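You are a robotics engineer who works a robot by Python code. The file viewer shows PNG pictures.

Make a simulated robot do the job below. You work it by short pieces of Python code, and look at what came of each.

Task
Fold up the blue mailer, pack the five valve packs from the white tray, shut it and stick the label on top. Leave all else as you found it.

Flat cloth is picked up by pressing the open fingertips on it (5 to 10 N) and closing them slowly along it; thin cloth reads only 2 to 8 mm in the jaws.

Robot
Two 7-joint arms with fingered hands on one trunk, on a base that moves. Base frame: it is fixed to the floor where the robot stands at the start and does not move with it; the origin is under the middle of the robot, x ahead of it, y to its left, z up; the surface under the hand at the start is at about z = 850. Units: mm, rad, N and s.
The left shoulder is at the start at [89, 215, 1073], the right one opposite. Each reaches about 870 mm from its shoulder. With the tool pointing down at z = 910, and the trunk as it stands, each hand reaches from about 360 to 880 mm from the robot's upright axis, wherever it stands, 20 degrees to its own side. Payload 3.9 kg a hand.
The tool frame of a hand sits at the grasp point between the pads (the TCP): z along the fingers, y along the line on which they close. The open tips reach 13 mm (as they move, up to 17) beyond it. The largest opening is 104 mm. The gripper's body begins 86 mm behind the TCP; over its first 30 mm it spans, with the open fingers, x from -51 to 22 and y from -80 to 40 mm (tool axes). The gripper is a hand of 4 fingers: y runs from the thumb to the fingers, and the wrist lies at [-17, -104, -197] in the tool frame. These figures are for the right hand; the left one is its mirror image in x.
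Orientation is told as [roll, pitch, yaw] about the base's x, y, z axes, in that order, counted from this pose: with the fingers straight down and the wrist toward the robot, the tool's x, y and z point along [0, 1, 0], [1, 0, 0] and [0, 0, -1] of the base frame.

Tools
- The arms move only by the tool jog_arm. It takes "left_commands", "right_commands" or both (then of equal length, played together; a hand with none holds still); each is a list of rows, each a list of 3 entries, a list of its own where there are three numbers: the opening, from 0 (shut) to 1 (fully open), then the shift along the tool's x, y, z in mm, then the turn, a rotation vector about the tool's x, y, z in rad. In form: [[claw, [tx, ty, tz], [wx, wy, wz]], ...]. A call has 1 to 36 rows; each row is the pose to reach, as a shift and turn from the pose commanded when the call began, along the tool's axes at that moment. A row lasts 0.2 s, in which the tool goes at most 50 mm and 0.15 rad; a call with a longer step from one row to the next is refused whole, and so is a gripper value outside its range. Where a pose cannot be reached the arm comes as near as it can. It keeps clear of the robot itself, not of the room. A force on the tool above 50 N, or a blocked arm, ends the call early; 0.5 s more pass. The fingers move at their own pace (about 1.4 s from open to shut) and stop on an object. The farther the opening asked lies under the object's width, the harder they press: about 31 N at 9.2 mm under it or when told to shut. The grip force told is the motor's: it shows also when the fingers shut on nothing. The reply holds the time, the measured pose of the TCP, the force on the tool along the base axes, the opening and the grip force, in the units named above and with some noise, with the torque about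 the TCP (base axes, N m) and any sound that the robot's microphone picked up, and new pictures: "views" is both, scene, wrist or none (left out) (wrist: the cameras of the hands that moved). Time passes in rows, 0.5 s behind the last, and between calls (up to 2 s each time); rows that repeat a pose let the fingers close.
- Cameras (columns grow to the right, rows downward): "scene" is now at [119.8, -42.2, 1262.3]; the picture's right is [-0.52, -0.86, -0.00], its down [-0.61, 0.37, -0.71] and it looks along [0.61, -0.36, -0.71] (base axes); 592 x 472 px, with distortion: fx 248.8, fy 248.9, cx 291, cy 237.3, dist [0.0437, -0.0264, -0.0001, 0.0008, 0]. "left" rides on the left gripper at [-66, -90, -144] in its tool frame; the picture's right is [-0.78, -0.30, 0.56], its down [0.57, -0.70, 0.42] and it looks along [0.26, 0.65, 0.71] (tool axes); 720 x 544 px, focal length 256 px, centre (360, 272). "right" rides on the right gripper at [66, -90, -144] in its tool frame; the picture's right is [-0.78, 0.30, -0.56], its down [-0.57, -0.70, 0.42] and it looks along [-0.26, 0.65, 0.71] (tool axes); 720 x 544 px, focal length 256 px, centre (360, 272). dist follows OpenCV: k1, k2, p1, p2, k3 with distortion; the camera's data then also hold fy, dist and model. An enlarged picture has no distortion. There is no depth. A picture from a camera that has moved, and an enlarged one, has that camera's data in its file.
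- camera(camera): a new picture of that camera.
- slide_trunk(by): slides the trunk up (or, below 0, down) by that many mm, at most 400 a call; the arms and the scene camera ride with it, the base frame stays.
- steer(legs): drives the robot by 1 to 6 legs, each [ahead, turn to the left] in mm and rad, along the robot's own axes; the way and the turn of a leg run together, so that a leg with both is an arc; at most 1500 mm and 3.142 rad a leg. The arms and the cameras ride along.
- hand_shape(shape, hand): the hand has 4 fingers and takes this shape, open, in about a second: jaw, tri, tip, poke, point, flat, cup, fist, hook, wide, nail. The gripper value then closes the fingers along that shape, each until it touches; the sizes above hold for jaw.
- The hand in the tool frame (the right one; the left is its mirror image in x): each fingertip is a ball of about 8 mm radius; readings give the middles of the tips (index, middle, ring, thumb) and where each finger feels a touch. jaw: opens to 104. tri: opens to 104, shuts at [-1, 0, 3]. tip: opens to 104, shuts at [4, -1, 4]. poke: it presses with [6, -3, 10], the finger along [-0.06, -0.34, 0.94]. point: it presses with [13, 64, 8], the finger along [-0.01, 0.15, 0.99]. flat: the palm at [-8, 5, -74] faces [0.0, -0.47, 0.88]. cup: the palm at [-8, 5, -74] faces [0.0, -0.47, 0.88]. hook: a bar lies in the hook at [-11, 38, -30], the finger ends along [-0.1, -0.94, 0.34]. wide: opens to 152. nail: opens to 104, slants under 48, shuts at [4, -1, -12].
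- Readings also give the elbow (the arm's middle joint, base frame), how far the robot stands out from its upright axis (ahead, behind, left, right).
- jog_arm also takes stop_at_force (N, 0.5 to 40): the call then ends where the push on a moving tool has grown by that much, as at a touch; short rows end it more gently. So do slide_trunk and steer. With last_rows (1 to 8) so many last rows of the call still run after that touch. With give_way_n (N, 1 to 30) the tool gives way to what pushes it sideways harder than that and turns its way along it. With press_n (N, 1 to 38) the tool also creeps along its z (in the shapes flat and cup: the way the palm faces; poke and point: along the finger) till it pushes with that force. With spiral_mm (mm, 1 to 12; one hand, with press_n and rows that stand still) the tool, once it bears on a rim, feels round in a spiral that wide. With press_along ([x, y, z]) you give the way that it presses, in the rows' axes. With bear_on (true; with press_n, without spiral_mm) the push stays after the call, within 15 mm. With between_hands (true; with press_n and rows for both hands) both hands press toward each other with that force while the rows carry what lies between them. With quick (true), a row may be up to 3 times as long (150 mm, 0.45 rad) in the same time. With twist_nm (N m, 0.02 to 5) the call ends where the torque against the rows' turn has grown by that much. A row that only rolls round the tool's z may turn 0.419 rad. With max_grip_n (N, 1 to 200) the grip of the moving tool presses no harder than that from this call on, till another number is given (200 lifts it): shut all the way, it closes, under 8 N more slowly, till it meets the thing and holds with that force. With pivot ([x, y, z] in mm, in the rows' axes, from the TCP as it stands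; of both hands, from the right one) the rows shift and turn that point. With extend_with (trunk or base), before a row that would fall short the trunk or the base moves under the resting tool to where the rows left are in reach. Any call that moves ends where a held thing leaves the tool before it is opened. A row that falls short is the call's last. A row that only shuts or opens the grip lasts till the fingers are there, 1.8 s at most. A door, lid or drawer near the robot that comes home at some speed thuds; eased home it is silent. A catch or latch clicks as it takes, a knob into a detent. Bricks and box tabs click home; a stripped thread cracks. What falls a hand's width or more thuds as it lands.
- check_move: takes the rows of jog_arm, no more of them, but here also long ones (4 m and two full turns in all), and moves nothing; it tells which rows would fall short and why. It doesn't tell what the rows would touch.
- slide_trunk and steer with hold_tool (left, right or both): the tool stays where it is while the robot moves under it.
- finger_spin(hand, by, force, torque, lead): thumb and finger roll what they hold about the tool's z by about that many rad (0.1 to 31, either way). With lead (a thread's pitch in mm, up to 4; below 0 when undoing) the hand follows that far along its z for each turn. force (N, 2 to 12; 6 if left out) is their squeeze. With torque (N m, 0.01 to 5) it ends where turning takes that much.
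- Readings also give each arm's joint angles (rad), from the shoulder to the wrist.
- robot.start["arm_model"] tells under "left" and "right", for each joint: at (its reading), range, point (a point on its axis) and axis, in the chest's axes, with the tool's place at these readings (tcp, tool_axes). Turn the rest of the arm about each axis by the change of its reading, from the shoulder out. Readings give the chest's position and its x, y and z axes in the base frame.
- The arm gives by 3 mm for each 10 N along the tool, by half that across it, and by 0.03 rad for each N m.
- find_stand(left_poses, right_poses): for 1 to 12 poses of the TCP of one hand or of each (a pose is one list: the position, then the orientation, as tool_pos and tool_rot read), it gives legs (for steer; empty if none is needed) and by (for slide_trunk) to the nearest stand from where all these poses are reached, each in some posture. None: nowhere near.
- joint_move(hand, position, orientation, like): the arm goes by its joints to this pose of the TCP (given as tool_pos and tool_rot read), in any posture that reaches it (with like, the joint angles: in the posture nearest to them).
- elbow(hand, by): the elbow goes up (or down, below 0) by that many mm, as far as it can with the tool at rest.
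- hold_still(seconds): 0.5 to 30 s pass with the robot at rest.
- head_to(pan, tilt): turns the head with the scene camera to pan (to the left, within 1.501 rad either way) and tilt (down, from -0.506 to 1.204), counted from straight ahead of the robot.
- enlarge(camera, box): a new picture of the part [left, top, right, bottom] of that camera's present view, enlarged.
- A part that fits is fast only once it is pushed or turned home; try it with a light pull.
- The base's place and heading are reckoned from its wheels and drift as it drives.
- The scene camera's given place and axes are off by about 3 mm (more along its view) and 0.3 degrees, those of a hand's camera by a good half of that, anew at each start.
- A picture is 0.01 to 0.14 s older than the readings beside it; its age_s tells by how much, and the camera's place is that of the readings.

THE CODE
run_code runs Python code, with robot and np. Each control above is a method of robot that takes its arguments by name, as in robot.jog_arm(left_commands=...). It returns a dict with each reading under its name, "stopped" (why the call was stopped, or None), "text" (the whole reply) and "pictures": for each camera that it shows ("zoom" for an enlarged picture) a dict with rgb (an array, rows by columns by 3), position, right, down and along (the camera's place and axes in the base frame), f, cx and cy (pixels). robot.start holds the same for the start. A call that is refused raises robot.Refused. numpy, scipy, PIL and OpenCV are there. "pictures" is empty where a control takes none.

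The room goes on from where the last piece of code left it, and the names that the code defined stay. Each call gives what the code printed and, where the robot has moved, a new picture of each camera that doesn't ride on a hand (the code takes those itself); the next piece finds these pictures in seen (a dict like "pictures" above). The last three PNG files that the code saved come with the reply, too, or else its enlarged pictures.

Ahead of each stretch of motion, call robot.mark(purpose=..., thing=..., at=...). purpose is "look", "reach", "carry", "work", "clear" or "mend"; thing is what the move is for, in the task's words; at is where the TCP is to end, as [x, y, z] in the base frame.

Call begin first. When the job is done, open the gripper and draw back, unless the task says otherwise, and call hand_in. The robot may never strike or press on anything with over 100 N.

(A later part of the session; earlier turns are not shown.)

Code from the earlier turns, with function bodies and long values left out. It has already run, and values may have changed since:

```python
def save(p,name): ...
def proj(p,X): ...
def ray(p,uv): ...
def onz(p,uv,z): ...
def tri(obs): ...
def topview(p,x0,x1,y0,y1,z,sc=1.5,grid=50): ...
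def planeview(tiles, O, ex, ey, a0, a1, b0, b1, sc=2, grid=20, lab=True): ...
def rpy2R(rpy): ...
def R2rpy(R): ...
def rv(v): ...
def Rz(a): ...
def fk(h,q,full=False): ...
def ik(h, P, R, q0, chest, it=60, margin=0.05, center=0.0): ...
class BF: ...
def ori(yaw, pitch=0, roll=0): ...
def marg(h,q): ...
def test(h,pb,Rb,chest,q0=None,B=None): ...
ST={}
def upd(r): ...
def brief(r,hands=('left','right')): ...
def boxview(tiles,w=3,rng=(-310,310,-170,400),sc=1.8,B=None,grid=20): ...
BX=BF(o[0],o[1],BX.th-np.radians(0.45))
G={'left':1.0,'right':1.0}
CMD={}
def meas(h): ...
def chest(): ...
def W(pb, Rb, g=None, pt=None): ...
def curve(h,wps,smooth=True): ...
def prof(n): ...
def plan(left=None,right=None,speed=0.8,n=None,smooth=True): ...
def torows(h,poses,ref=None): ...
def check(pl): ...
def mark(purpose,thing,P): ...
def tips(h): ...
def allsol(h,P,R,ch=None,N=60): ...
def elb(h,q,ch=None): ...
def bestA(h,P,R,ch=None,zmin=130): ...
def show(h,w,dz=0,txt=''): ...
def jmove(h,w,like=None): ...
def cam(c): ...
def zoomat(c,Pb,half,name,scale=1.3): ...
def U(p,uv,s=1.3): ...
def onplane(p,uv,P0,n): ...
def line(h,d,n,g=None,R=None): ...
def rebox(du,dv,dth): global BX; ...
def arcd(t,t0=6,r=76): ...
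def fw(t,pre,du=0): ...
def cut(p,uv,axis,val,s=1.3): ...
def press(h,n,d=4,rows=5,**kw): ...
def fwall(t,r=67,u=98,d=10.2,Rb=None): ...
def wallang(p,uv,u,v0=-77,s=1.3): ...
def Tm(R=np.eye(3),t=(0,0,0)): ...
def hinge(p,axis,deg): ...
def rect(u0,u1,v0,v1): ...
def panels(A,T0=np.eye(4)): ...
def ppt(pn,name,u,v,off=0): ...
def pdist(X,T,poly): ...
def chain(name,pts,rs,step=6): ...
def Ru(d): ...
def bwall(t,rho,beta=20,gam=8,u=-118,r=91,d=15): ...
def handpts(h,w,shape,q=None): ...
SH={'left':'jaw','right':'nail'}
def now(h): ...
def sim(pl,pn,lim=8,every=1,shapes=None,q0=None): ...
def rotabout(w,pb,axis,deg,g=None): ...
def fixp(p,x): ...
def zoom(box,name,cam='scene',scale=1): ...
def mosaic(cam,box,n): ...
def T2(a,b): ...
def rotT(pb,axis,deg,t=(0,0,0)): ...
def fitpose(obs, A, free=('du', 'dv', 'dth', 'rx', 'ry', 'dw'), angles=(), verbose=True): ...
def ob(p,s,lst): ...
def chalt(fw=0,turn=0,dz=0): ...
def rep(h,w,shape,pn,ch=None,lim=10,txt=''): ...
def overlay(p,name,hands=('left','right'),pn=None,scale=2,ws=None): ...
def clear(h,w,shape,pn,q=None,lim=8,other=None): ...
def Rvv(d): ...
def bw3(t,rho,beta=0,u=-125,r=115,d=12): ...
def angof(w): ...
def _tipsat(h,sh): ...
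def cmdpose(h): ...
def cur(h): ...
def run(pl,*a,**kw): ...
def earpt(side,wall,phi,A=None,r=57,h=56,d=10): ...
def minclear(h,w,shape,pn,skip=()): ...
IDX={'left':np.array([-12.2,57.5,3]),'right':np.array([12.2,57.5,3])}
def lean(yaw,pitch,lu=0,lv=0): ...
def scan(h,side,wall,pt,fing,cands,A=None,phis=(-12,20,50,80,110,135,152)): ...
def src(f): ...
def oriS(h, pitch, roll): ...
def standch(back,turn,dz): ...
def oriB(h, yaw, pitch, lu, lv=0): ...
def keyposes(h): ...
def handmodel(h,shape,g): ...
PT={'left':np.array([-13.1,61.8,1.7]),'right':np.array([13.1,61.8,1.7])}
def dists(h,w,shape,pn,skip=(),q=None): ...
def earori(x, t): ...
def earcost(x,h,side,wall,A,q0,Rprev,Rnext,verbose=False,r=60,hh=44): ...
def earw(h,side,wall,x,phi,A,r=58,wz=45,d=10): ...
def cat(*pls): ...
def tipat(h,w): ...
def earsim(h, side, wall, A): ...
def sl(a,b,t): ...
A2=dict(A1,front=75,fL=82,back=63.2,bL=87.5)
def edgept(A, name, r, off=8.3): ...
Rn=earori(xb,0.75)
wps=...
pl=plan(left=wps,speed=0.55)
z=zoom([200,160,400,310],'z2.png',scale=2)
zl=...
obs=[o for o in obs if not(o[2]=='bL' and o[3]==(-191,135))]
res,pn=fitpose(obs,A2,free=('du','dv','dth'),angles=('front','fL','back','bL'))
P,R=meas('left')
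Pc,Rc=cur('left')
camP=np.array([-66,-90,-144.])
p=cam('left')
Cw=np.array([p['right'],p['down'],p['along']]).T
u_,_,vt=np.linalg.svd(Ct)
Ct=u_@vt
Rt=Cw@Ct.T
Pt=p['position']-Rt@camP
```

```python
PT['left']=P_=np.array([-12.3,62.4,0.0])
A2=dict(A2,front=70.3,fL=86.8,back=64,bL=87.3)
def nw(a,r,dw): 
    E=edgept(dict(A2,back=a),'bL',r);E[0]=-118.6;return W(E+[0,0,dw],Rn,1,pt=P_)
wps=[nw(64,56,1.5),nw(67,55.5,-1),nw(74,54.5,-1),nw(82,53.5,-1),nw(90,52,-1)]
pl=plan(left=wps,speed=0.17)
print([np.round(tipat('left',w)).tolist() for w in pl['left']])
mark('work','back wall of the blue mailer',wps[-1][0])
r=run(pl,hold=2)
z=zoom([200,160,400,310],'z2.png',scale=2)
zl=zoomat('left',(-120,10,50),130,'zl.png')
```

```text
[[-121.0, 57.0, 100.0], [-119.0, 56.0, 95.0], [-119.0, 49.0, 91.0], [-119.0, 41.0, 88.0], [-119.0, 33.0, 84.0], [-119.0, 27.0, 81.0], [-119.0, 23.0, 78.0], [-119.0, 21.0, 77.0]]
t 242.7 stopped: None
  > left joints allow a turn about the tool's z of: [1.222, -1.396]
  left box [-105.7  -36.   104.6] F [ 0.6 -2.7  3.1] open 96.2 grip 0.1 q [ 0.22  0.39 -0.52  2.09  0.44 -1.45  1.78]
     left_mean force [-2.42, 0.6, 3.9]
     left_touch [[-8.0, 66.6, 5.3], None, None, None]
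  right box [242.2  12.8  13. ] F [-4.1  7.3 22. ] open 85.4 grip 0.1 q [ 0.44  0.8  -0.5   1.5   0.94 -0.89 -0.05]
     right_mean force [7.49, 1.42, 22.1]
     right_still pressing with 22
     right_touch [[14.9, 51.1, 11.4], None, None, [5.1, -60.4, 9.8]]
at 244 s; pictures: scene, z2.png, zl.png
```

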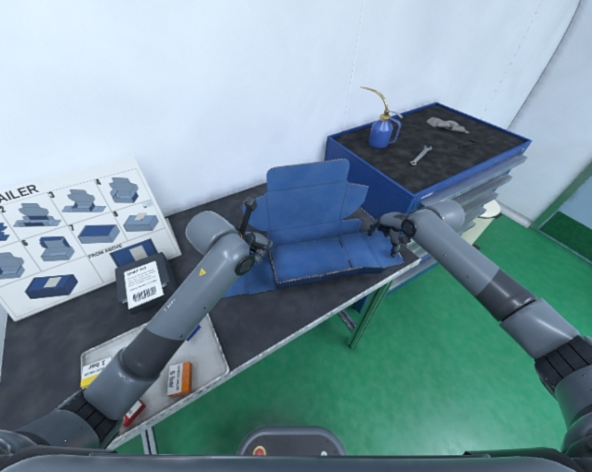

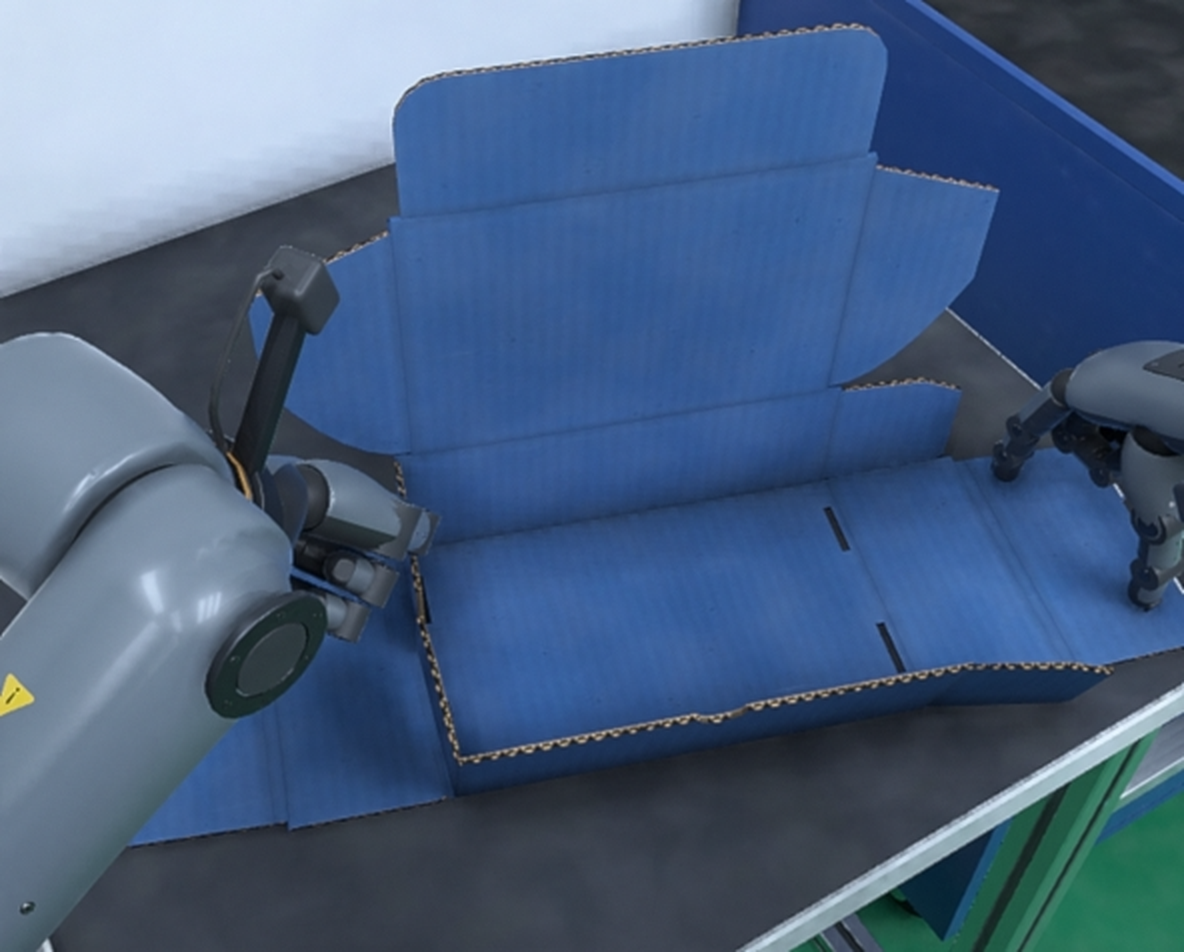

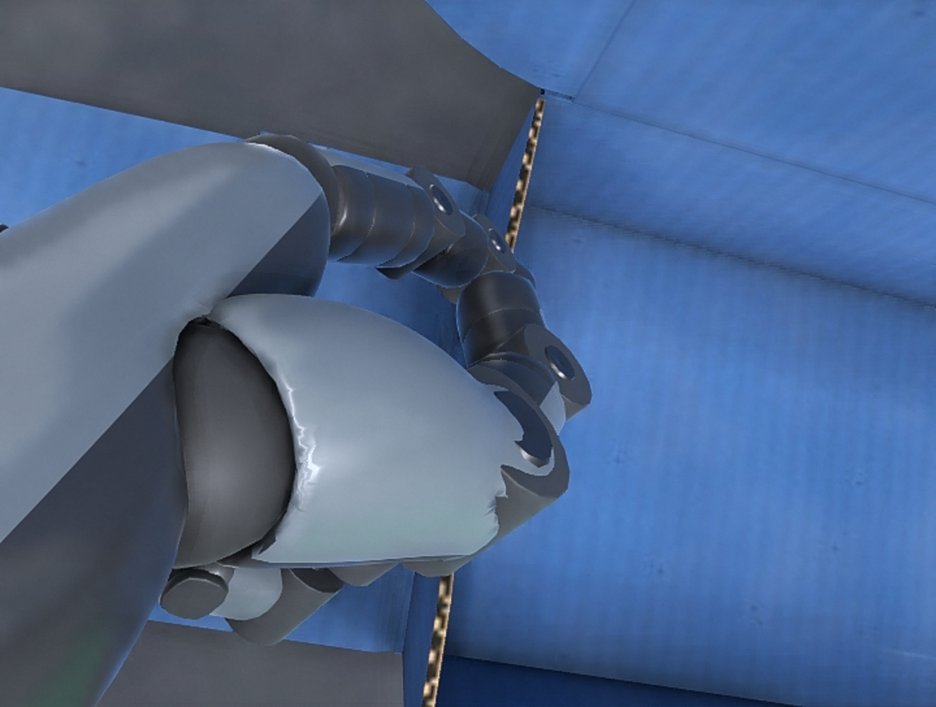

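```python
A2=dict(A2,back=90)
CMD['right']=None;Pc,Rc=cur('right');print(np.round(BX.inv(Pc),1),np.round(BX.inv(meas('right')[0]),1),np.round(BX.M.T@Rc,2))
U0=35
def wallw(a,hh,g,du=0,extra=0): return W(ppt(panels(dict(A2,front=a)),'front',U0+du,-77-hh),ori(0,90-a+extra),g)
hov=wallw(70.3,106,1.0)
wps=[W((243,6,34),ori(15,1),1),W((232,-28,96),ori(12,4),1),W((130,-85,118),ori(6,12),1),hov]
pl=plan(right=wps,speed=0.7)
print([np.round(BX.inv(w[0])).tolist() for w in pl['right']])
sim(pl,panels(A2),lim=14);check(pl)
```

```text
[244.8   7.7  -2.8] [242.2  12.8  13. ] [[-0.97 -0.23 -0.01]
 [-0.23  0.97  0.02]
 [ 0.    0.02 -1.  ]]
[[244.0, 8.0, 9.0], [243.0, 6.0, 31.0], [240.0, -4.0, 64.0], [234.0, -23.0, 91.0], [214.0, -45.0, 106.0], [185.0, -61.0, 113.0], [154.0, -75.0, 117.0], [122.0, -88.0, 118.0], [90.0, -99.0, 115.0], [63.0, -107.0, 109.0], [44.0, -111.0, 104.0], [35.0, -113.0, 101.0]]
0 r iR/thumb0:-6 iR/index0:-5 table/thumb0:-3 table/index0:-2 sR/index0:6 oR/index0:13 iR/index1:14  
11 r   [-0.08  0.66 -0.67  2.31 -0.2  -1.02  0.81]
rows [12]
every row is in reach
right fingertips at the last pose, as now bent (base frame): [[436.0, -334.0, 963.0], [367.0, -337.0, 993.0], [356.0, -354.0, 1001.0], [340.0, -317.0, 932.0]]
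at 247 s; pictures: scene
```

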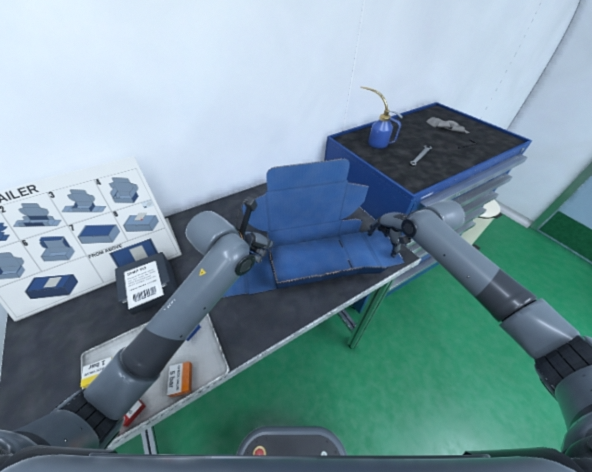

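```python
wps=[W((242.6,11.8,8),ori(14,1),1),W((242,10,34),ori(14,1),1),W((232,-28,96),ori(12,4),1),W((130,-85,118),ori(6,12),1),hov]
pl=plan(right=wps,speed=0.7)
mark('reach','front wall of the blue mailer',wallw(70.3,50,0.1)[0])
r=run(pl)
r=upd(robot.hand_shape(shape='jaw',hand='right'));SH['right']='jaw';CMD['right']=None;G['right']=1
print(r['right_fingertips'])
z=zoom([200,160,400,310],'z2.png',scale=2)
zr=zoomat('right',(35,-77,40),170,'zr.png')
overlay(zr,'ov.png',hands=(),pn=panels(A2),scale=1.3)
```

```text
t 250.3 stopped: None
  > right joints allow a turn about the tool's z of: [1.222, -5.411]
  left box [-104.3  -33.2  102. ] F [ 0.6 -0.5 -0.3] open 96.2 grip 0.1 q [ 0.22  0.39 -0.52  2.09  0.44 -1.46  1.78]
  right box [  37.5 -114.2   99.6] F [ 1.1  0.4 -0.4] open 99.0 grip 0.1 q [-0.13  0.6  -0.64  2.33 -0.22 -1.02  0.73]
[[12.2, 57.6, 2.8], [-10.9, 52.8, 5.3], [-34.7, 51.5, 2.2], [-0.4, -59.9, 0.8]]
at 251 s; pictures: scene, z2.png, zr.png, ov.png
```

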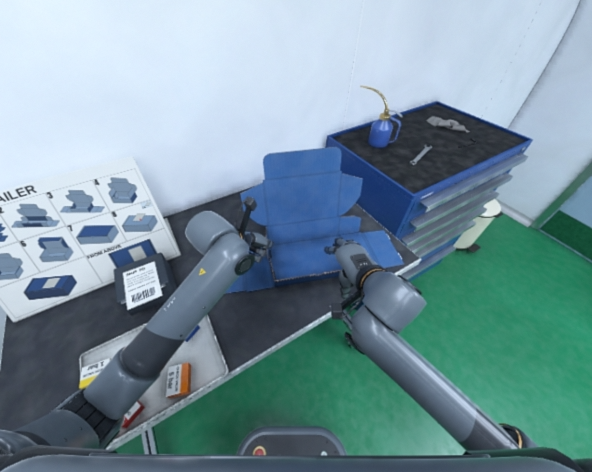

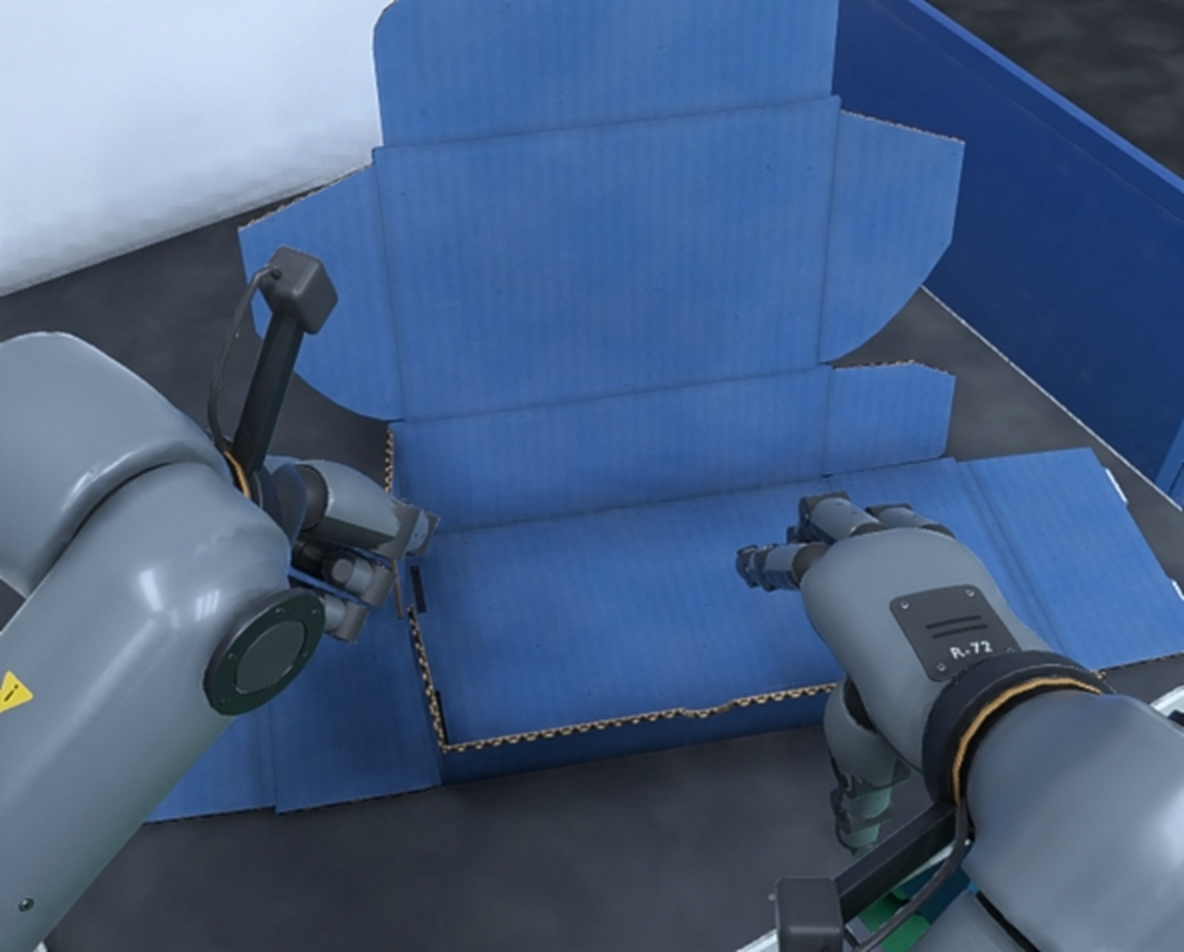

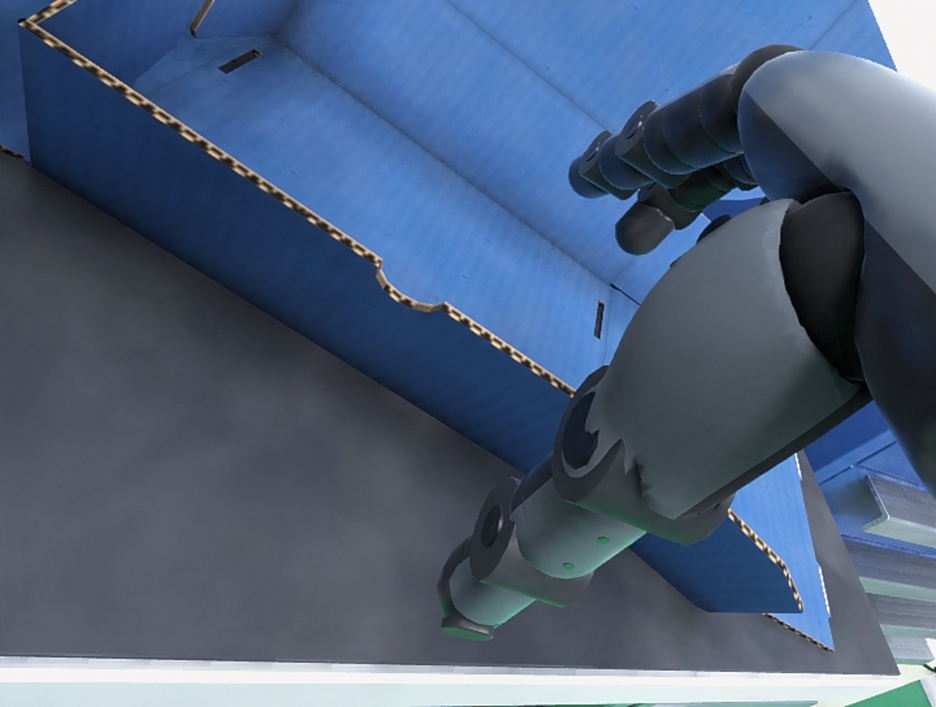

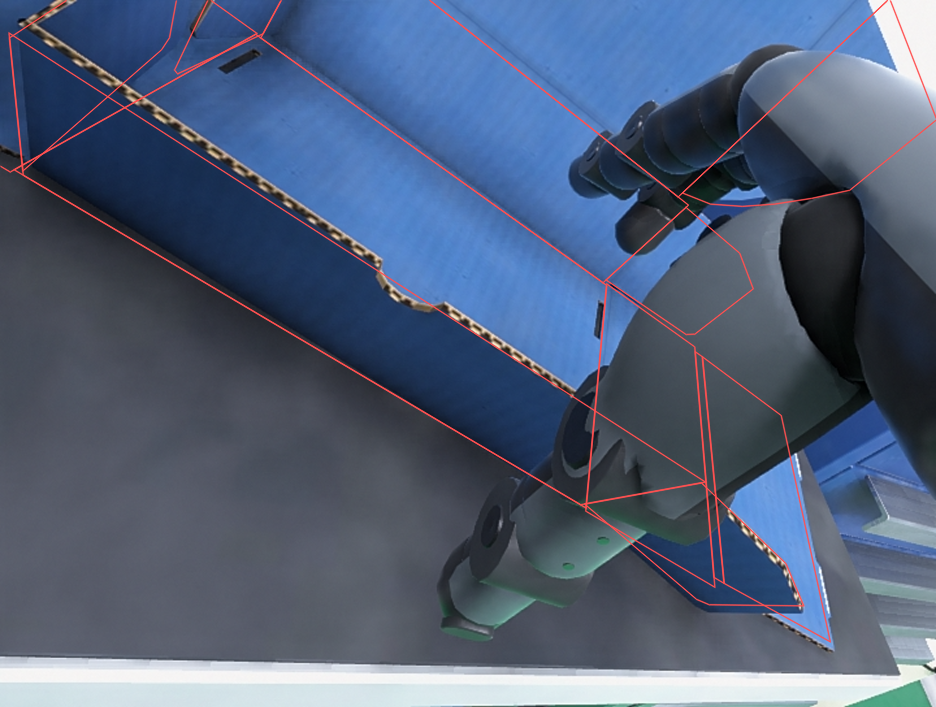

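```python
obs=ob(z,2,[((443,749),'front',(-118.5,-153),0),((681,711),'front',(-10.5,-153),0),((411,607),'fL',(-191,-135),0),((401,617),'bL',(-191,84),0),((277,813),'oL',(-197.5,-78.5),1.5),((416,567),'base',(-115,57),1.5),((422,612),'base',(-115,25),1.5),((1090,447),'iR',(278,71.5),1.5),((831,365),'back',(118.5,153),0),((372,149),'lid',(-110.5,304),0),((838,96),'lid',(110.5,304),0)])
obs+=ob(zr,1.3,[((24,20),'front',(-118.5,-153),0),((379,262),'front',(-10.5,-153),0),((444,305),'front',(10.5,-153),0),((257,52),'base',(-115,57),1.5),((221,71),'base',(-115,25),1.5),((601,301),'base',(115,57),1.5),((598,337),'base',(115,25),1.5),((833,651),'iR',(278,-71.5),1.5)])
res,pn=fitpose(obs,dict(A2,back=78),free=('du','dv','dth'),angles=('front','fL','back','bL'))
```

```text
{'du': 0.18, 'dv': 3.35, 'dth': -1.69, 'front': 70.77, 'fL': 86.3, 'back': 77.83, 'bL': 82.9} res [ 0.6  0.6  3.   0.1 -0.  -0.1  0.1  1.2  0.8  0.3 -0.  -0.3  1.   0.8
  1.3  0.6  0.8  0.8  1.2 -1.2  0.3 -0.7 -0.5 -1.   0.3 -0.8 -1.6 -1.7
  0.4 -1.3  0.1 -0.8 -0.8 -0.8 -1.9 -1.  -0.6 -0.9]
at 251 s; pictures: none, as the robot has not moved
```

```python
rebox(0.2,3.35,-1.69)
A3=dict(A2,front=70.8,fL=86.3,back=77.8,bL=83)
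def sideA(A,s,al,be):
    A=dict(A);A['o'+s]=al;A['s'+s]=be/2;A['i'+s]=be/2
    for e in('f','b'):
        if al>80: A[e+s]=max(A[e+s],al)
    return A
def ball(s,al,be,r2,v=0,off=9.8,A=None,T0=np.eye(4)):
    sg=1 if s=='R' else -1
    return ppt(panels(sideA(A or A3,s,al,be),T0),'i'+s,sg*(204+r2),v,-off)
def qpath(h,ws,q0=None,center=0.1):
    q=np.array(q0 if q0 is not None else ST[h+'_joint angles']);out=[]
    for w in ws:
        q,ep,er=ik(h,w[0],w[1],q,chest(),center=center);out.append((q.copy(),ep))
    return out
for o0 in [(0,0,-48),(20,-20,-45),(-20,-20,-50),(10,-30,-30)]:
    R0_=ori(*o0);print(o0,'z',np.round(R0_[:,2],2),'y',np.round(R0_[:,1],2))
    wps=[W((-150,10,120),Rn,1,pt=P_),W((-300,-5,60),R0_,1,pt=P_),W((-262,-5,22),R0_,1,pt=P_)]
    R9=oriB('left',75,30,12,-10)
    for al in(30,50,70,90): wps.append(W(ball('L',al,0,57,-5),sl(R0_,R9,(al-10)/80),1,pt=P_))
    wps+=[W(ball('L',90,45,55,-10),oriB('left',88,42,0,-15),1,pt=P_),W(ball('L',90,90,50,-10),oriB('left',90,40,0,-15),1,pt=P_),W((-118,0,38),oriB('left',90,-3,0,-15),0.1)]
    pl=plan(left=wps,speed=0.9);o=qpath('left',pl['left'])
    for i in range(0,len(o),3): print('   ',np.round(tipat('left',pl['left'][i])),np.round(o[i][0],1),round(o[i][1]))
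```

```text
BX [ 509.12630541 -330.35590695  850.        ] -17.83
(0, 0, -48) z [ 0.74  0.   -0.67] y [0. 1. 0.]
    [-126.   13.   89.] [ 0.2  0.4 -0.5  2.1  0.5 -1.5  1.8] 0
    [-212.    6.  113.] [-0.   0.7 -0.3  2.3  0.7 -1.2  1.6] 0
    [-287.   -2.   84.] [-0.4  0.9 -0.1  2.3  0.9 -0.7  1. ] 0
    [-256.   -4.   37.] [-0.3  0.9 -0.3  2.1  0.9 -0.4  0.7] 0
    [-237.   -5.   81.] [-0.1  1.3 -0.6  2.1  1.1  0.1  0.5] 0
    [-199.   -5.  118.] [ 0.3  1.4 -1.   2.   0.8  0.3  0.5] 0
    [-152.   -5.  139.] [ 0.5  1.3 -1.2  1.9  0.5  0.5  0.5] 0
    [-91. -10. 131.] [ 0.8  1.1 -1.4  1.5  0.2  0.7  0.6] 0
    [-59. -10.  64.] [ 0.9  1.  -1.5  1.5 -0.1  0.4  0.8] 0
    [-55. -11.  38.] [ 1.4  1.  -2.   1.6 -0.4  0.2  1.5] 0
(20, -20, -45) z [ 0.75  0.01 -0.66] y [-0.32  0.88 -0.34]
    [-125.   13.   90.] [ 0.2  0.4 -0.5  2.1  0.5 -1.5  1.8] 0
    [-224.    3.  107.] [ 0.   0.7 -0.3  2.3  0.7 -1.3  1.7] 0
    [-276.   -5.   33.] [-0.3  0.7 -0.3  2.2  0.5 -0.9  1.5] 0
    [-252.   -4.   51.] [-0.3  0.8 -0.4  2.2  0.5 -0.7  1.2] 0
    [-234.   -5.   84.] [-0.3  1.  -0.4  2.2  0.5 -0.3  1.1] 0
    [-207.   -5.  113.] [-0.1  1.2 -0.6  2.1  0.4  0.   0.9] 0
    [-172.   -5.  132.] [ 0.2  1.2 -0.8  1.9  0.3  0.3  0.8] 0
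    [-133.   -5.  141.] [ 0.4  1.1 -1.   1.7  0.1  0.5  0.7] 0
    [-67. -10.  93.] [ 0.7  0.9 -1.2  1.4 -0.1  0.7  0.7] 0
    [-56. -10.  54.] [ 1.   1.  -1.5  1.5 -0.4  0.4  1.2] 0
    [-55. -11.  34.] [ 1.5  0.9 -2.   1.6 -0.8  0.2  1.9] 0
(-20, -20, -50) z [ 0.64 -0.47 -0.6 ] y [ 0.32  0.88 -0.34]
    [-126.   13.   90.] [ 0.2  0.4 -0.5  2.1  0.5 -1.5  1.8] 0
    [-211.    7.  112.] [ 0.1  0.8 -0.3  2.3  0.9 -1.3  1.5] 0
    [-284.   -2.   85.] [-0.1  1.  -0.1  2.   1.5 -1.1  0.7] 0
    [-256.   -4.   34.] [-0.   0.9 -0.2  1.9  1.5 -1.   0.4] 0
    [-241.   -5.   75.] [-0.1  0.9 -0.1  2.   1.5 -0.9 -0. ] 0
    [-208.   -5.  112.] [-0.1  0.7 -0.1  2.   1.6 -0.9 -0.4] 0
    [-167.   -5.  134.] [-0.   0.6 -0.1  1.9  1.6 -0.9 -0.9] 0
    [-115.   -7.  138.] [ 0.1  0.5 -0.1  1.8  1.7 -1.1 -1.3] 0
    [-62. -10.  76.] [ 0.3  0.4 -0.3  1.6  1.6 -1.1 -1.4] 0
    [-55. -10.  45.] [ 0.4  0.6 -0.6  1.8  1.1 -1.  -0.9] 0
    [-56. -11.  32.] [ 0.5  0.6 -0.7  1.8  0.9 -1.1 -0.6] 0
(10, -30, -30) z [ 0.57 -0.34 -0.75] y [-0.15  0.85 -0.5 ]
    [-125.   13.   90.] [ 0.2  0.4 -0.5  2.1  0.5 -1.5  1.8] 0
    [-221.    3.  107.] [ 0.1  0.8 -0.3  2.3  0.9 -1.4  1.6] 0
    [-280.   -5.   37.] [ 0.   1.  -0.4  2.2  1.  -1.2  1.3] 0
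    [-252.   -4.   49.] [-0.   1.1 -0.4  2.2  0.9 -0.9  1.2] 0
    [-234.   -5.   83.] [-0.1  1.2 -0.4  2.2  0.9 -0.6  0.8] 0
    [-207.   -5.  112.] [-0.   1.3 -0.6  2.2  1.  -0.2  0.5] 0
    [-173.   -5.  132.] [ 0.5  1.4 -1.2  2.1  1.   0.2  0.3] 0
    [-134.   -5.  141.] [ 0.7  1.3 -1.4  1.8  0.6  0.5  0.4] 0
    [-67. -10.  94.] [ 0.9  1.  -1.5  1.4  0.2  0.7  0.5] 0
    [-56. -10.  54.] [ 1.1  1.  -1.7  1.6 -0.1  0.3  0.9] 0
    [-55. -11.  34.] [ 1.5  0.9 -2.2  1.6 -0.3  0.1  1.5] 0
at 251 s; pictures: none, as the robot has not moved
```

```python
A2=A3
RS=ori(-20,-20,-50);IL=IDX['left']
hovL=W((-302,-14,56),RS,1,pt=IL)
wl=[W(tips('left')[0]+[0,-2,22],Rn,1,pt=P_),W((-215,-2,100),sl(Rn,RS,0.55),1,pt=P_),hovL]
wr=[wallw(70.8,75,0.6),wallw(70.8,52,0.3),wallw(70.8,48,0.12)]
pl=plan(left=wl,right=wr,speed=0.6)
print([np.round(BX.inv(w[0])).tolist()+[round(w[2],2)] for w in pl['right']])
sim(pl,panels(A3),lim=14);check(pl)
print('jaw at hover:',clear('left',hovL,'jaw',panels(A3),lim=25))
```

```text
[[38.0, -113.0, 99.0, 0.97], [37.0, -111.0, 95.0, 0.91], [36.0, -108.0, 88.0, 0.82], [35.0, -105.0, 82.0, 0.73], [35.0, -103.0, 75.0, 0.64], [35.0, -100.0, 68.0, 0.55], [35.0, -97.0, 60.0, 0.46], [35.0, -95.0, 54.0, 0.37], [35.0, -94.0, 50.0, 0.28], [35.0, -93.0, 48.0, 0.2], [35.0, -93.0, 47.0, 0.15], [35.0, -93.0, 47.0, 0.12]]
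0 l bL/index0:7  
8 r front/thumb0:12 front/index0:12 front/ring:12 front/middle0:12  
9 l disp/ring:6 disp/palm:8  
9 r front/thumb0:8 front/middle0:8 front/ring:8 front/index0:8 front/index1:13 front/middle1:13  
10 l disp/ring:-9 disp/palm:-2 disp/middle0:11 disp/middle1:12  
10 r front/thumb0:5 front/middle0:6 front/index0:6 front/ring:6 front/middle1:11 front/index1:11  
11 l disp/ring:-16 disp/palm:-7 disp/middle0:3 disp/middle1:5 disp/middle2:10  [-0.07  0.99 -0.09  1.92  1.63 -1.11  0.45]
11 r front/thumb0:4 front/index0:4 front/middle0:4 front/ring:4 front/index1:9 front/middle1:9 front/thumb1:13  [-0.07  0.57 -0.7   2.12 -0.3  -0.92  0.85]
rows [12, 12]
every row is in reach
left fingertips at the last pose, as now bent (base frame): [[593.0, -40.0, 906.0], [583.0, 42.0, 947.0], [587.0, 59.0, 937.0], [585.0, -14.0, 937.0]]
right fingertips at the last pose, as now bent (base frame): [[467.0, -341.0, 913.0], [456.0, -362.0, 909.0], [446.0, -383.0, 912.0], [356.0, -318.0, 876.0]]
jaw at hover: disp/ring:-13 disp/palm:-7 disp/middle2:11 table/ring:13 disp/thumb1:21 disp/thumb2:22 disp/thumb0:24
at 251 s; pictures: scene
```

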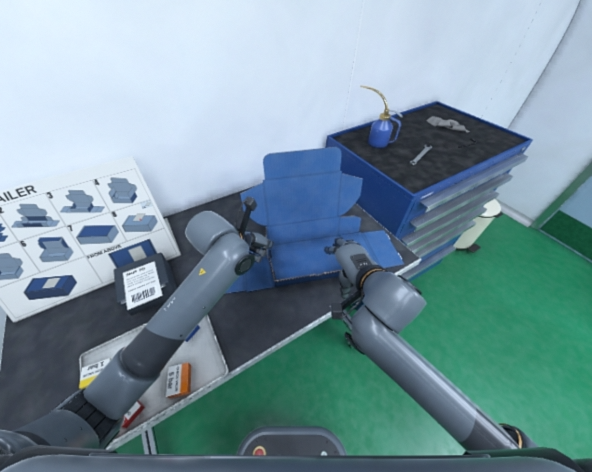

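```python
hovL=W((-283,0,112),RS,1,pt=IL)
wl=[W(tips('left')[0]+[0,-2,22],Rn,1,pt=P_),W((-205,4,112),sl(Rn,RS,0.55),1,pt=P_),hovL]
wr=[wallw(70.8,75,0.6),wallw(70.8,52,0.3),wallw(70.8,48,0.0)]
pl=plan(left=wl,right=wr,speed=0.6)
sim(pl,panels(A3),lim=12,every=3);print('jaw at hover:',clear('left',hovL,'jaw',panels(A3),lim=25))
mark('reach','front wall and left side flap of the blue mailer',wr[-1][0])
r=run(pl,hold=2,max_grip_n=28)
r=upd(robot.hand_shape(shape='jaw',hand='left'));SH['left']='jaw';CMD['left']=None;G['left']=1
brief(r);print(r['right_fingertips'],r['left_fingertips'])
z=zoom([200,160,400,310],'z2.png',scale=2)
zr=zoomat('right',(35,-77,40),170,'zr.png')
```

```text
0 l bL/index0:8  
9 r front/thumb0:-1 front/ring:-0 front/index0:-0 front/middle0:-0 front/index1:6 front/middle1:6 front/thumb1:10  
10 l   [ 0.    1.04 -0.06  1.99  1.65 -1.16  0.59]
10 r front/thumb0:-2 front/middle0:-2 front/index0:-2 front/ring:-2 front/middle1:4 front/index1:4 front/thumb1:9  [-0.07  0.56 -0.7   2.12 -0.3  -0.92  0.85]
jaw at hover: 
t 254.9 stopped: None
  > left joints allow a turn about the tool's z of: [1.92, -2.793]
  > right joints allow a turn about the tool's z of: [1.047, -5.411]
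  left box [-313.5  -49.4  124.3] F [ 0.3 -0.3  0. ] open 96.2 grip 0.0 q [ 0.01  0.71  0.1   1.98  1.42 -1.44  0.58]
     left_mean force [0.07, 0.19, 0.02]
  right box [ 35.1 -93.6  47.7] F [-0.4  1.1 -0.6] open 0.0 grip 27.9 q [-0.11  0.51 -0.67  2.12 -0.3  -0.91  0.78]
     right_mean force [0.01, 0.18, 0.33]
     right_touch [[7.0, 0.5, 3.7], [-11.9, 0.0, 2.1], [-29.7, -0.1, 0.9], [-0.6, -2.0, 1.6]]
t 255.8 stopped: None
  left box [-313.5  -49.4  124.2] F [-0.6 -0.2 -0.1] open 94.7 grip 0.2 q [ 0.01  0.71  0.1   1.98  1.42 -1.44  0.57]
  right box [ 35.2 -93.5  47.7] F [-0.7  0.3  0.8] open 0.0 grip 28.3 q [-0.11  0.51 -0.67  2.12 -0.3  -0.91  0.78]
     right_touch [[6.9, 0.3, 4.5], [-10.3, 0.0, 3.2], [-30.6, 0.8, 0.9], [-0.2, -1.1, 2.5]]
[[7.0, 4.7, 3.7], [-11.1, 6.4, 3.2], [-29.9, 5.5, -0.1], [-1.0, -8.0, 2.5]] [[-12.1, 59.0, 3.3], [11.0, 51.3, 4.7], [34.2, 51.6, 2.0], [-0.7, -56.4, 3.1]]
at 256 s; pictures: scene, z2.png, zr.png
```

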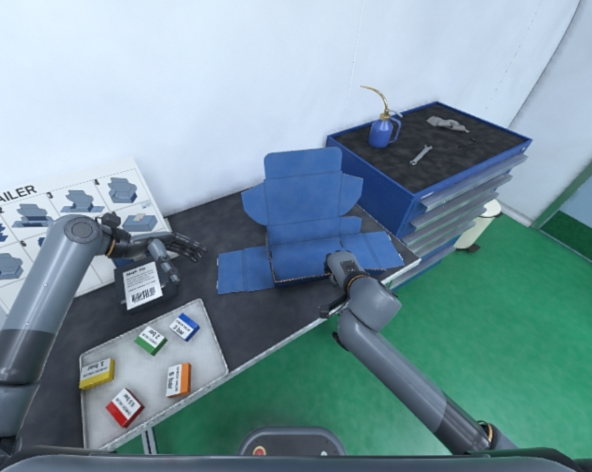

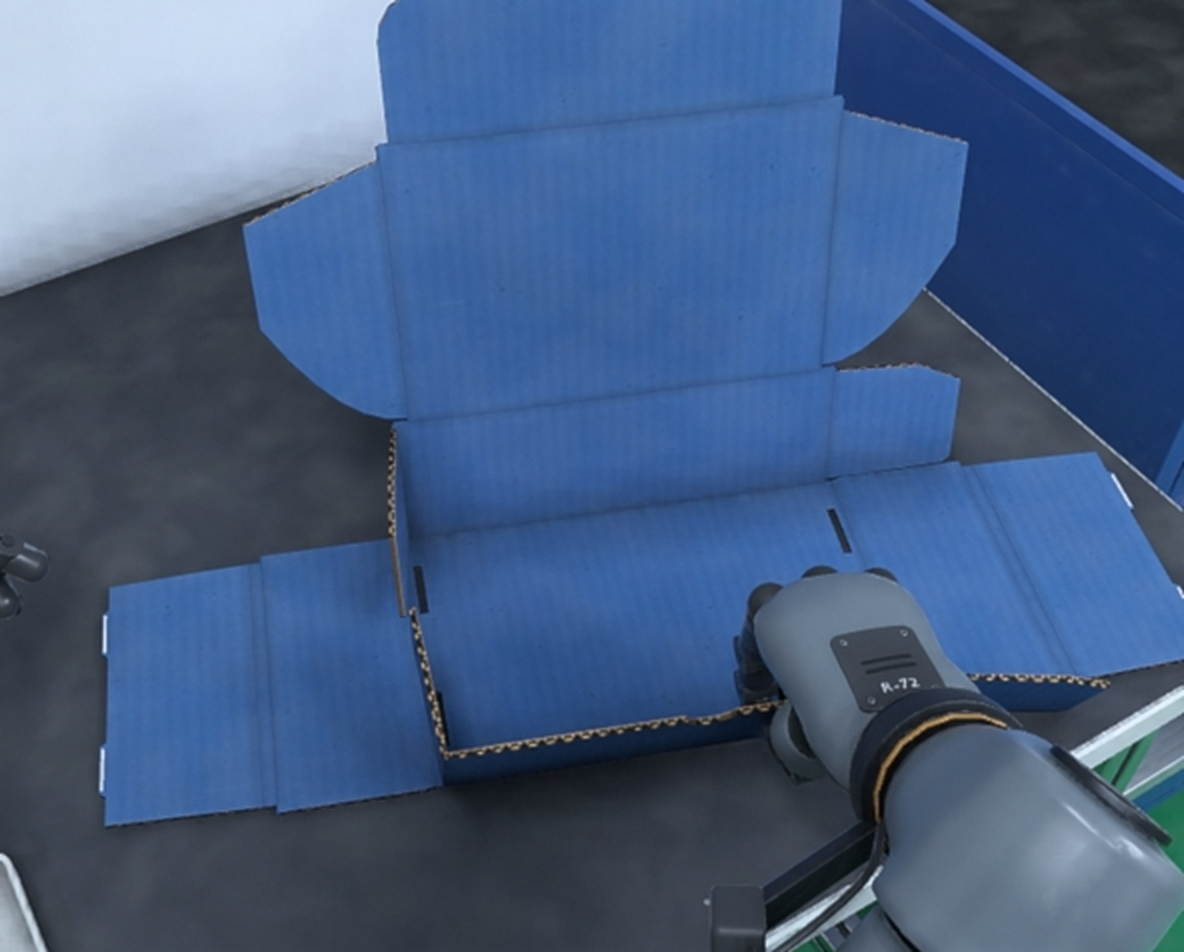

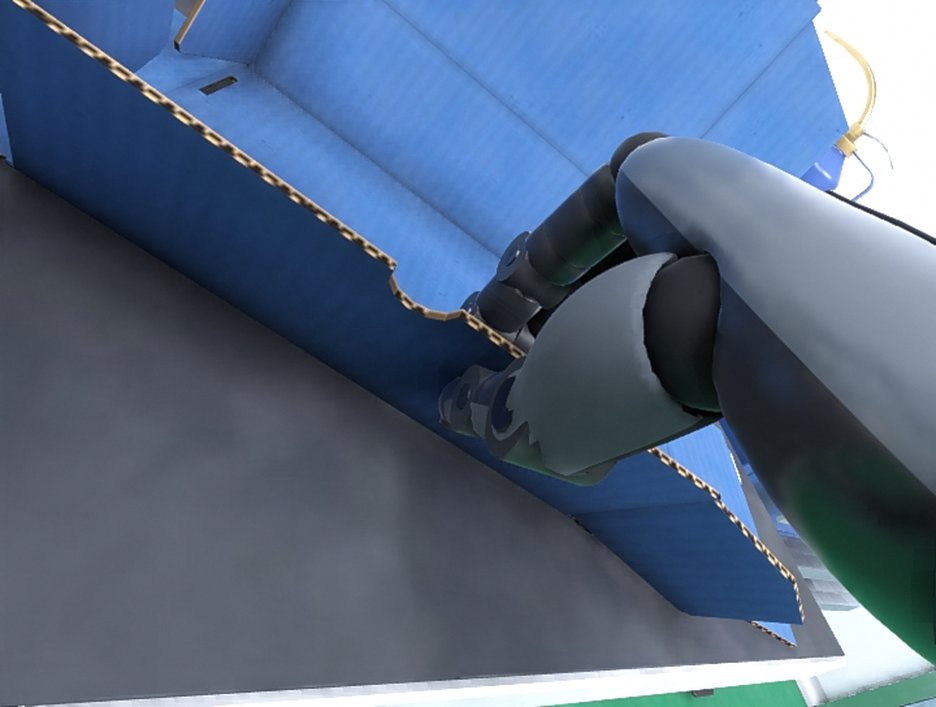

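```python
obs=ob(z,2,[((446,754),'front',(-118.5,-153),0),((685,718),'front',(-10.5,-153),0),((413,608),'fL',(-191,-135),0),((403,614),'bL',(-191,84),0),((279,813),'oL',(-197.5,-78.5),1.5),((261,556),'oL',(-197.5,78.5),1.5),((105,826),'iL',(-278,-71.5),1.5),((110,587),'iL',(-278,71.5),1.5),((418,567),'base',(-115,57),1.5),((424,612),'base',(-115,25),1.5),((1096,452),'iR',(278,71.5),1.5),((835,366),'back',(118.5,153),0),((376,146),'lid',(-110.5,304),0),((842,95),'lid',(110.5,304),0),((831,509),'base',(115,57),1.5),((848,552),'base',(115,25),1.5)])
res,pn=fitpose(obs,A3,free=('du','dv','dth'),angles=('front','fL','back','bL'))
rebox(res['du'],res['dv'],res['dth']);A3.update({k:float(res[k]) for k in('front','fL','back','bL')})
def inbox(w): return (BX.inv(w[0]),BX.M.T@w[1],w[2])
def byT(wb,T,g=None): return W(T[:3,:3]@wb[0]+T[:3,3],T[:3,:3]@wb[1],wb[2] if g is None else g)
grip0=inbox((*cur('right'),0.0));print(np.round(grip0[0],1))
RHO=11.5
def Tb(f,rho): return rotT((0,0,0),(0,0,1),-7*f,(35*f,0,0))@rotT((121.5,0,0),(0,1,0),rho)
print(np.round(ppt(panels(A3,Tb(1,RHO)),'iL',-278,0)))
wr=[byT(grip0,Tb(f,rho)) for f,rho in((0.1,3),(0.5,7.5),(1,RHO))]
TN=Tb(1,0);RSn=TN[:3,:3]@RS
def Wn(pb,Rb,g,pt=None): return W(TN[:3,:3]@np.array(pb,float)+TN[:3,3],TN[:3,:3]@Rb,g,pt=pt)
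hovL=Wn((-293,-14,54),RS,1,pt=IL)
wl=[Wn((-308,-14,100),RS,1,pt=IL),hovL]
pl=plan(left=wl,right=wr,n=10)
sim(pl,lambda i:panels(A3,Tb((i+1)/10,RHO*(i+1)/10)) if 0 else {k:v for k,v in panels(A3,Tb((i+1)/10,RHO*(i+1)/10)).items() if k!='front'},lim=20);check(pl)
```

```text
{'du': 0.41, 'dv': -0.64, 'dth': -0.47, 'front': 69.2, 'fL': 86.73, 'back': 77.25, 'bL': 83.38} res [-0.8  0.3  1.4 -0.4 -0.  -0.1  0.1  1.6 -0.4 -0.6  0.   0.  -0.2 -0.2
 -0.4 -0.  -0.2 -0.7  0.5  0.5  0.1 -0.3  0.1  0.8  0.7 -1.1 -0.4 -0.3
 -0.5 -0.3 -0.1  0.3]
BX [ 508.39150566 -330.55025029  850.        ] -18.299999999999997
[ 35.3 -91.9  46.8]
[-233.   33.   81.]
6 l iL/index0:12  
7 l iL/index0:8  
8 l table/ring:14 iL/index0:16  
9 l table/ring:11 disp/palm:20  [ 0.22  0.94 -0.27  1.72  1.65 -1.19  0.38]
9 r   [-0.16  0.62 -0.57  2.19 -0.19 -0.85  0.98]
rows [10, 10]
every row is in reach
left fingertips at the last pose, as now bent (base frame): [[609.0, -93.0, 904.0], [613.0, -77.0, 887.0], [621.0, -61.0, 873.0], [535.0, -6.0, 936.0]]
right fingertips at the last pose, as now bent (base frame): [[403.0, -363.0, 912.0], [396.0, -379.0, 910.0], [386.0, -396.0, 909.0], [389.0, -364.0, 907.0]]
at 256 s; pictures: scene
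```

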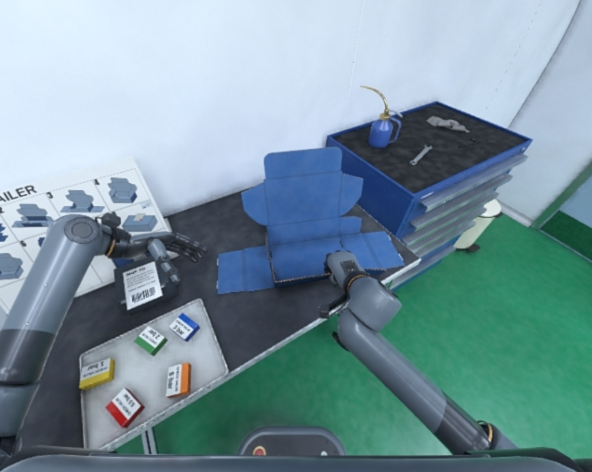

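```python
hovL=Wn((-297,-14,55),RS,1,pt=IL)
wl=[Wn((-313,-14,88),RS,1,pt=IL),hovL]
pl=plan(left=wl,right=wr,n=11)
sim(pl,lambda i:{k:v for k,v in panels(A3,Tb((i+1)/11,RHO*(i+1)/11)).items() if k!='front'},lim=16)
mark('work','blue mailer: tilt it to get under the left side flap',wr[-1][0])
r=run(pl)
z=zoom([190,140,420,315],'z2.png',scale=2)
zl=zoomat('left',(-200,30,70),170,'zl.png')
overlay(z,'ov.png',hands=(),pn=panels(A3,Tb(1,RHO)),scale=2)
```

```text
7 l iL/index0:15  
8 l iL/index0:14  
9 l table/ring:14  
10 l table/ring:12  [ 0.21  0.94 -0.27  1.71  1.66 -1.19  0.37]
10 r   [-0.15  0.63 -0.58  2.19 -0.19 -0.85  0.99]
t 258.6 stopped: None
  > left joints allow a turn about the tool's z of: [1.396, -2.443]
  > right joints allow a turn about the tool's z of: [1.047, -1.047]
  left box [-296.4  -26.1   68.6] F [-1.1 -0.2  0.3] open 103.7 grip 0.0 q [ 0.16  0.67 -0.04  1.72  1.42 -1.44  0.36]
  right box [ 72.4 -95.5  64.1] F [-0.4  0.9  1.1] open 0.0 grip 28.1 q [-0.19  0.53 -0.53  2.18 -0.18 -0.85  0.87]
     right_touch [[7.2, 0.0, 4.4], [-11.3, -0.2, 2.6], [-30.1, 0.5, -0.1], [0.1, -2.7, 3.4]]
at 259 s; pictures: scene, z2.png, zl.png, ov.png
```

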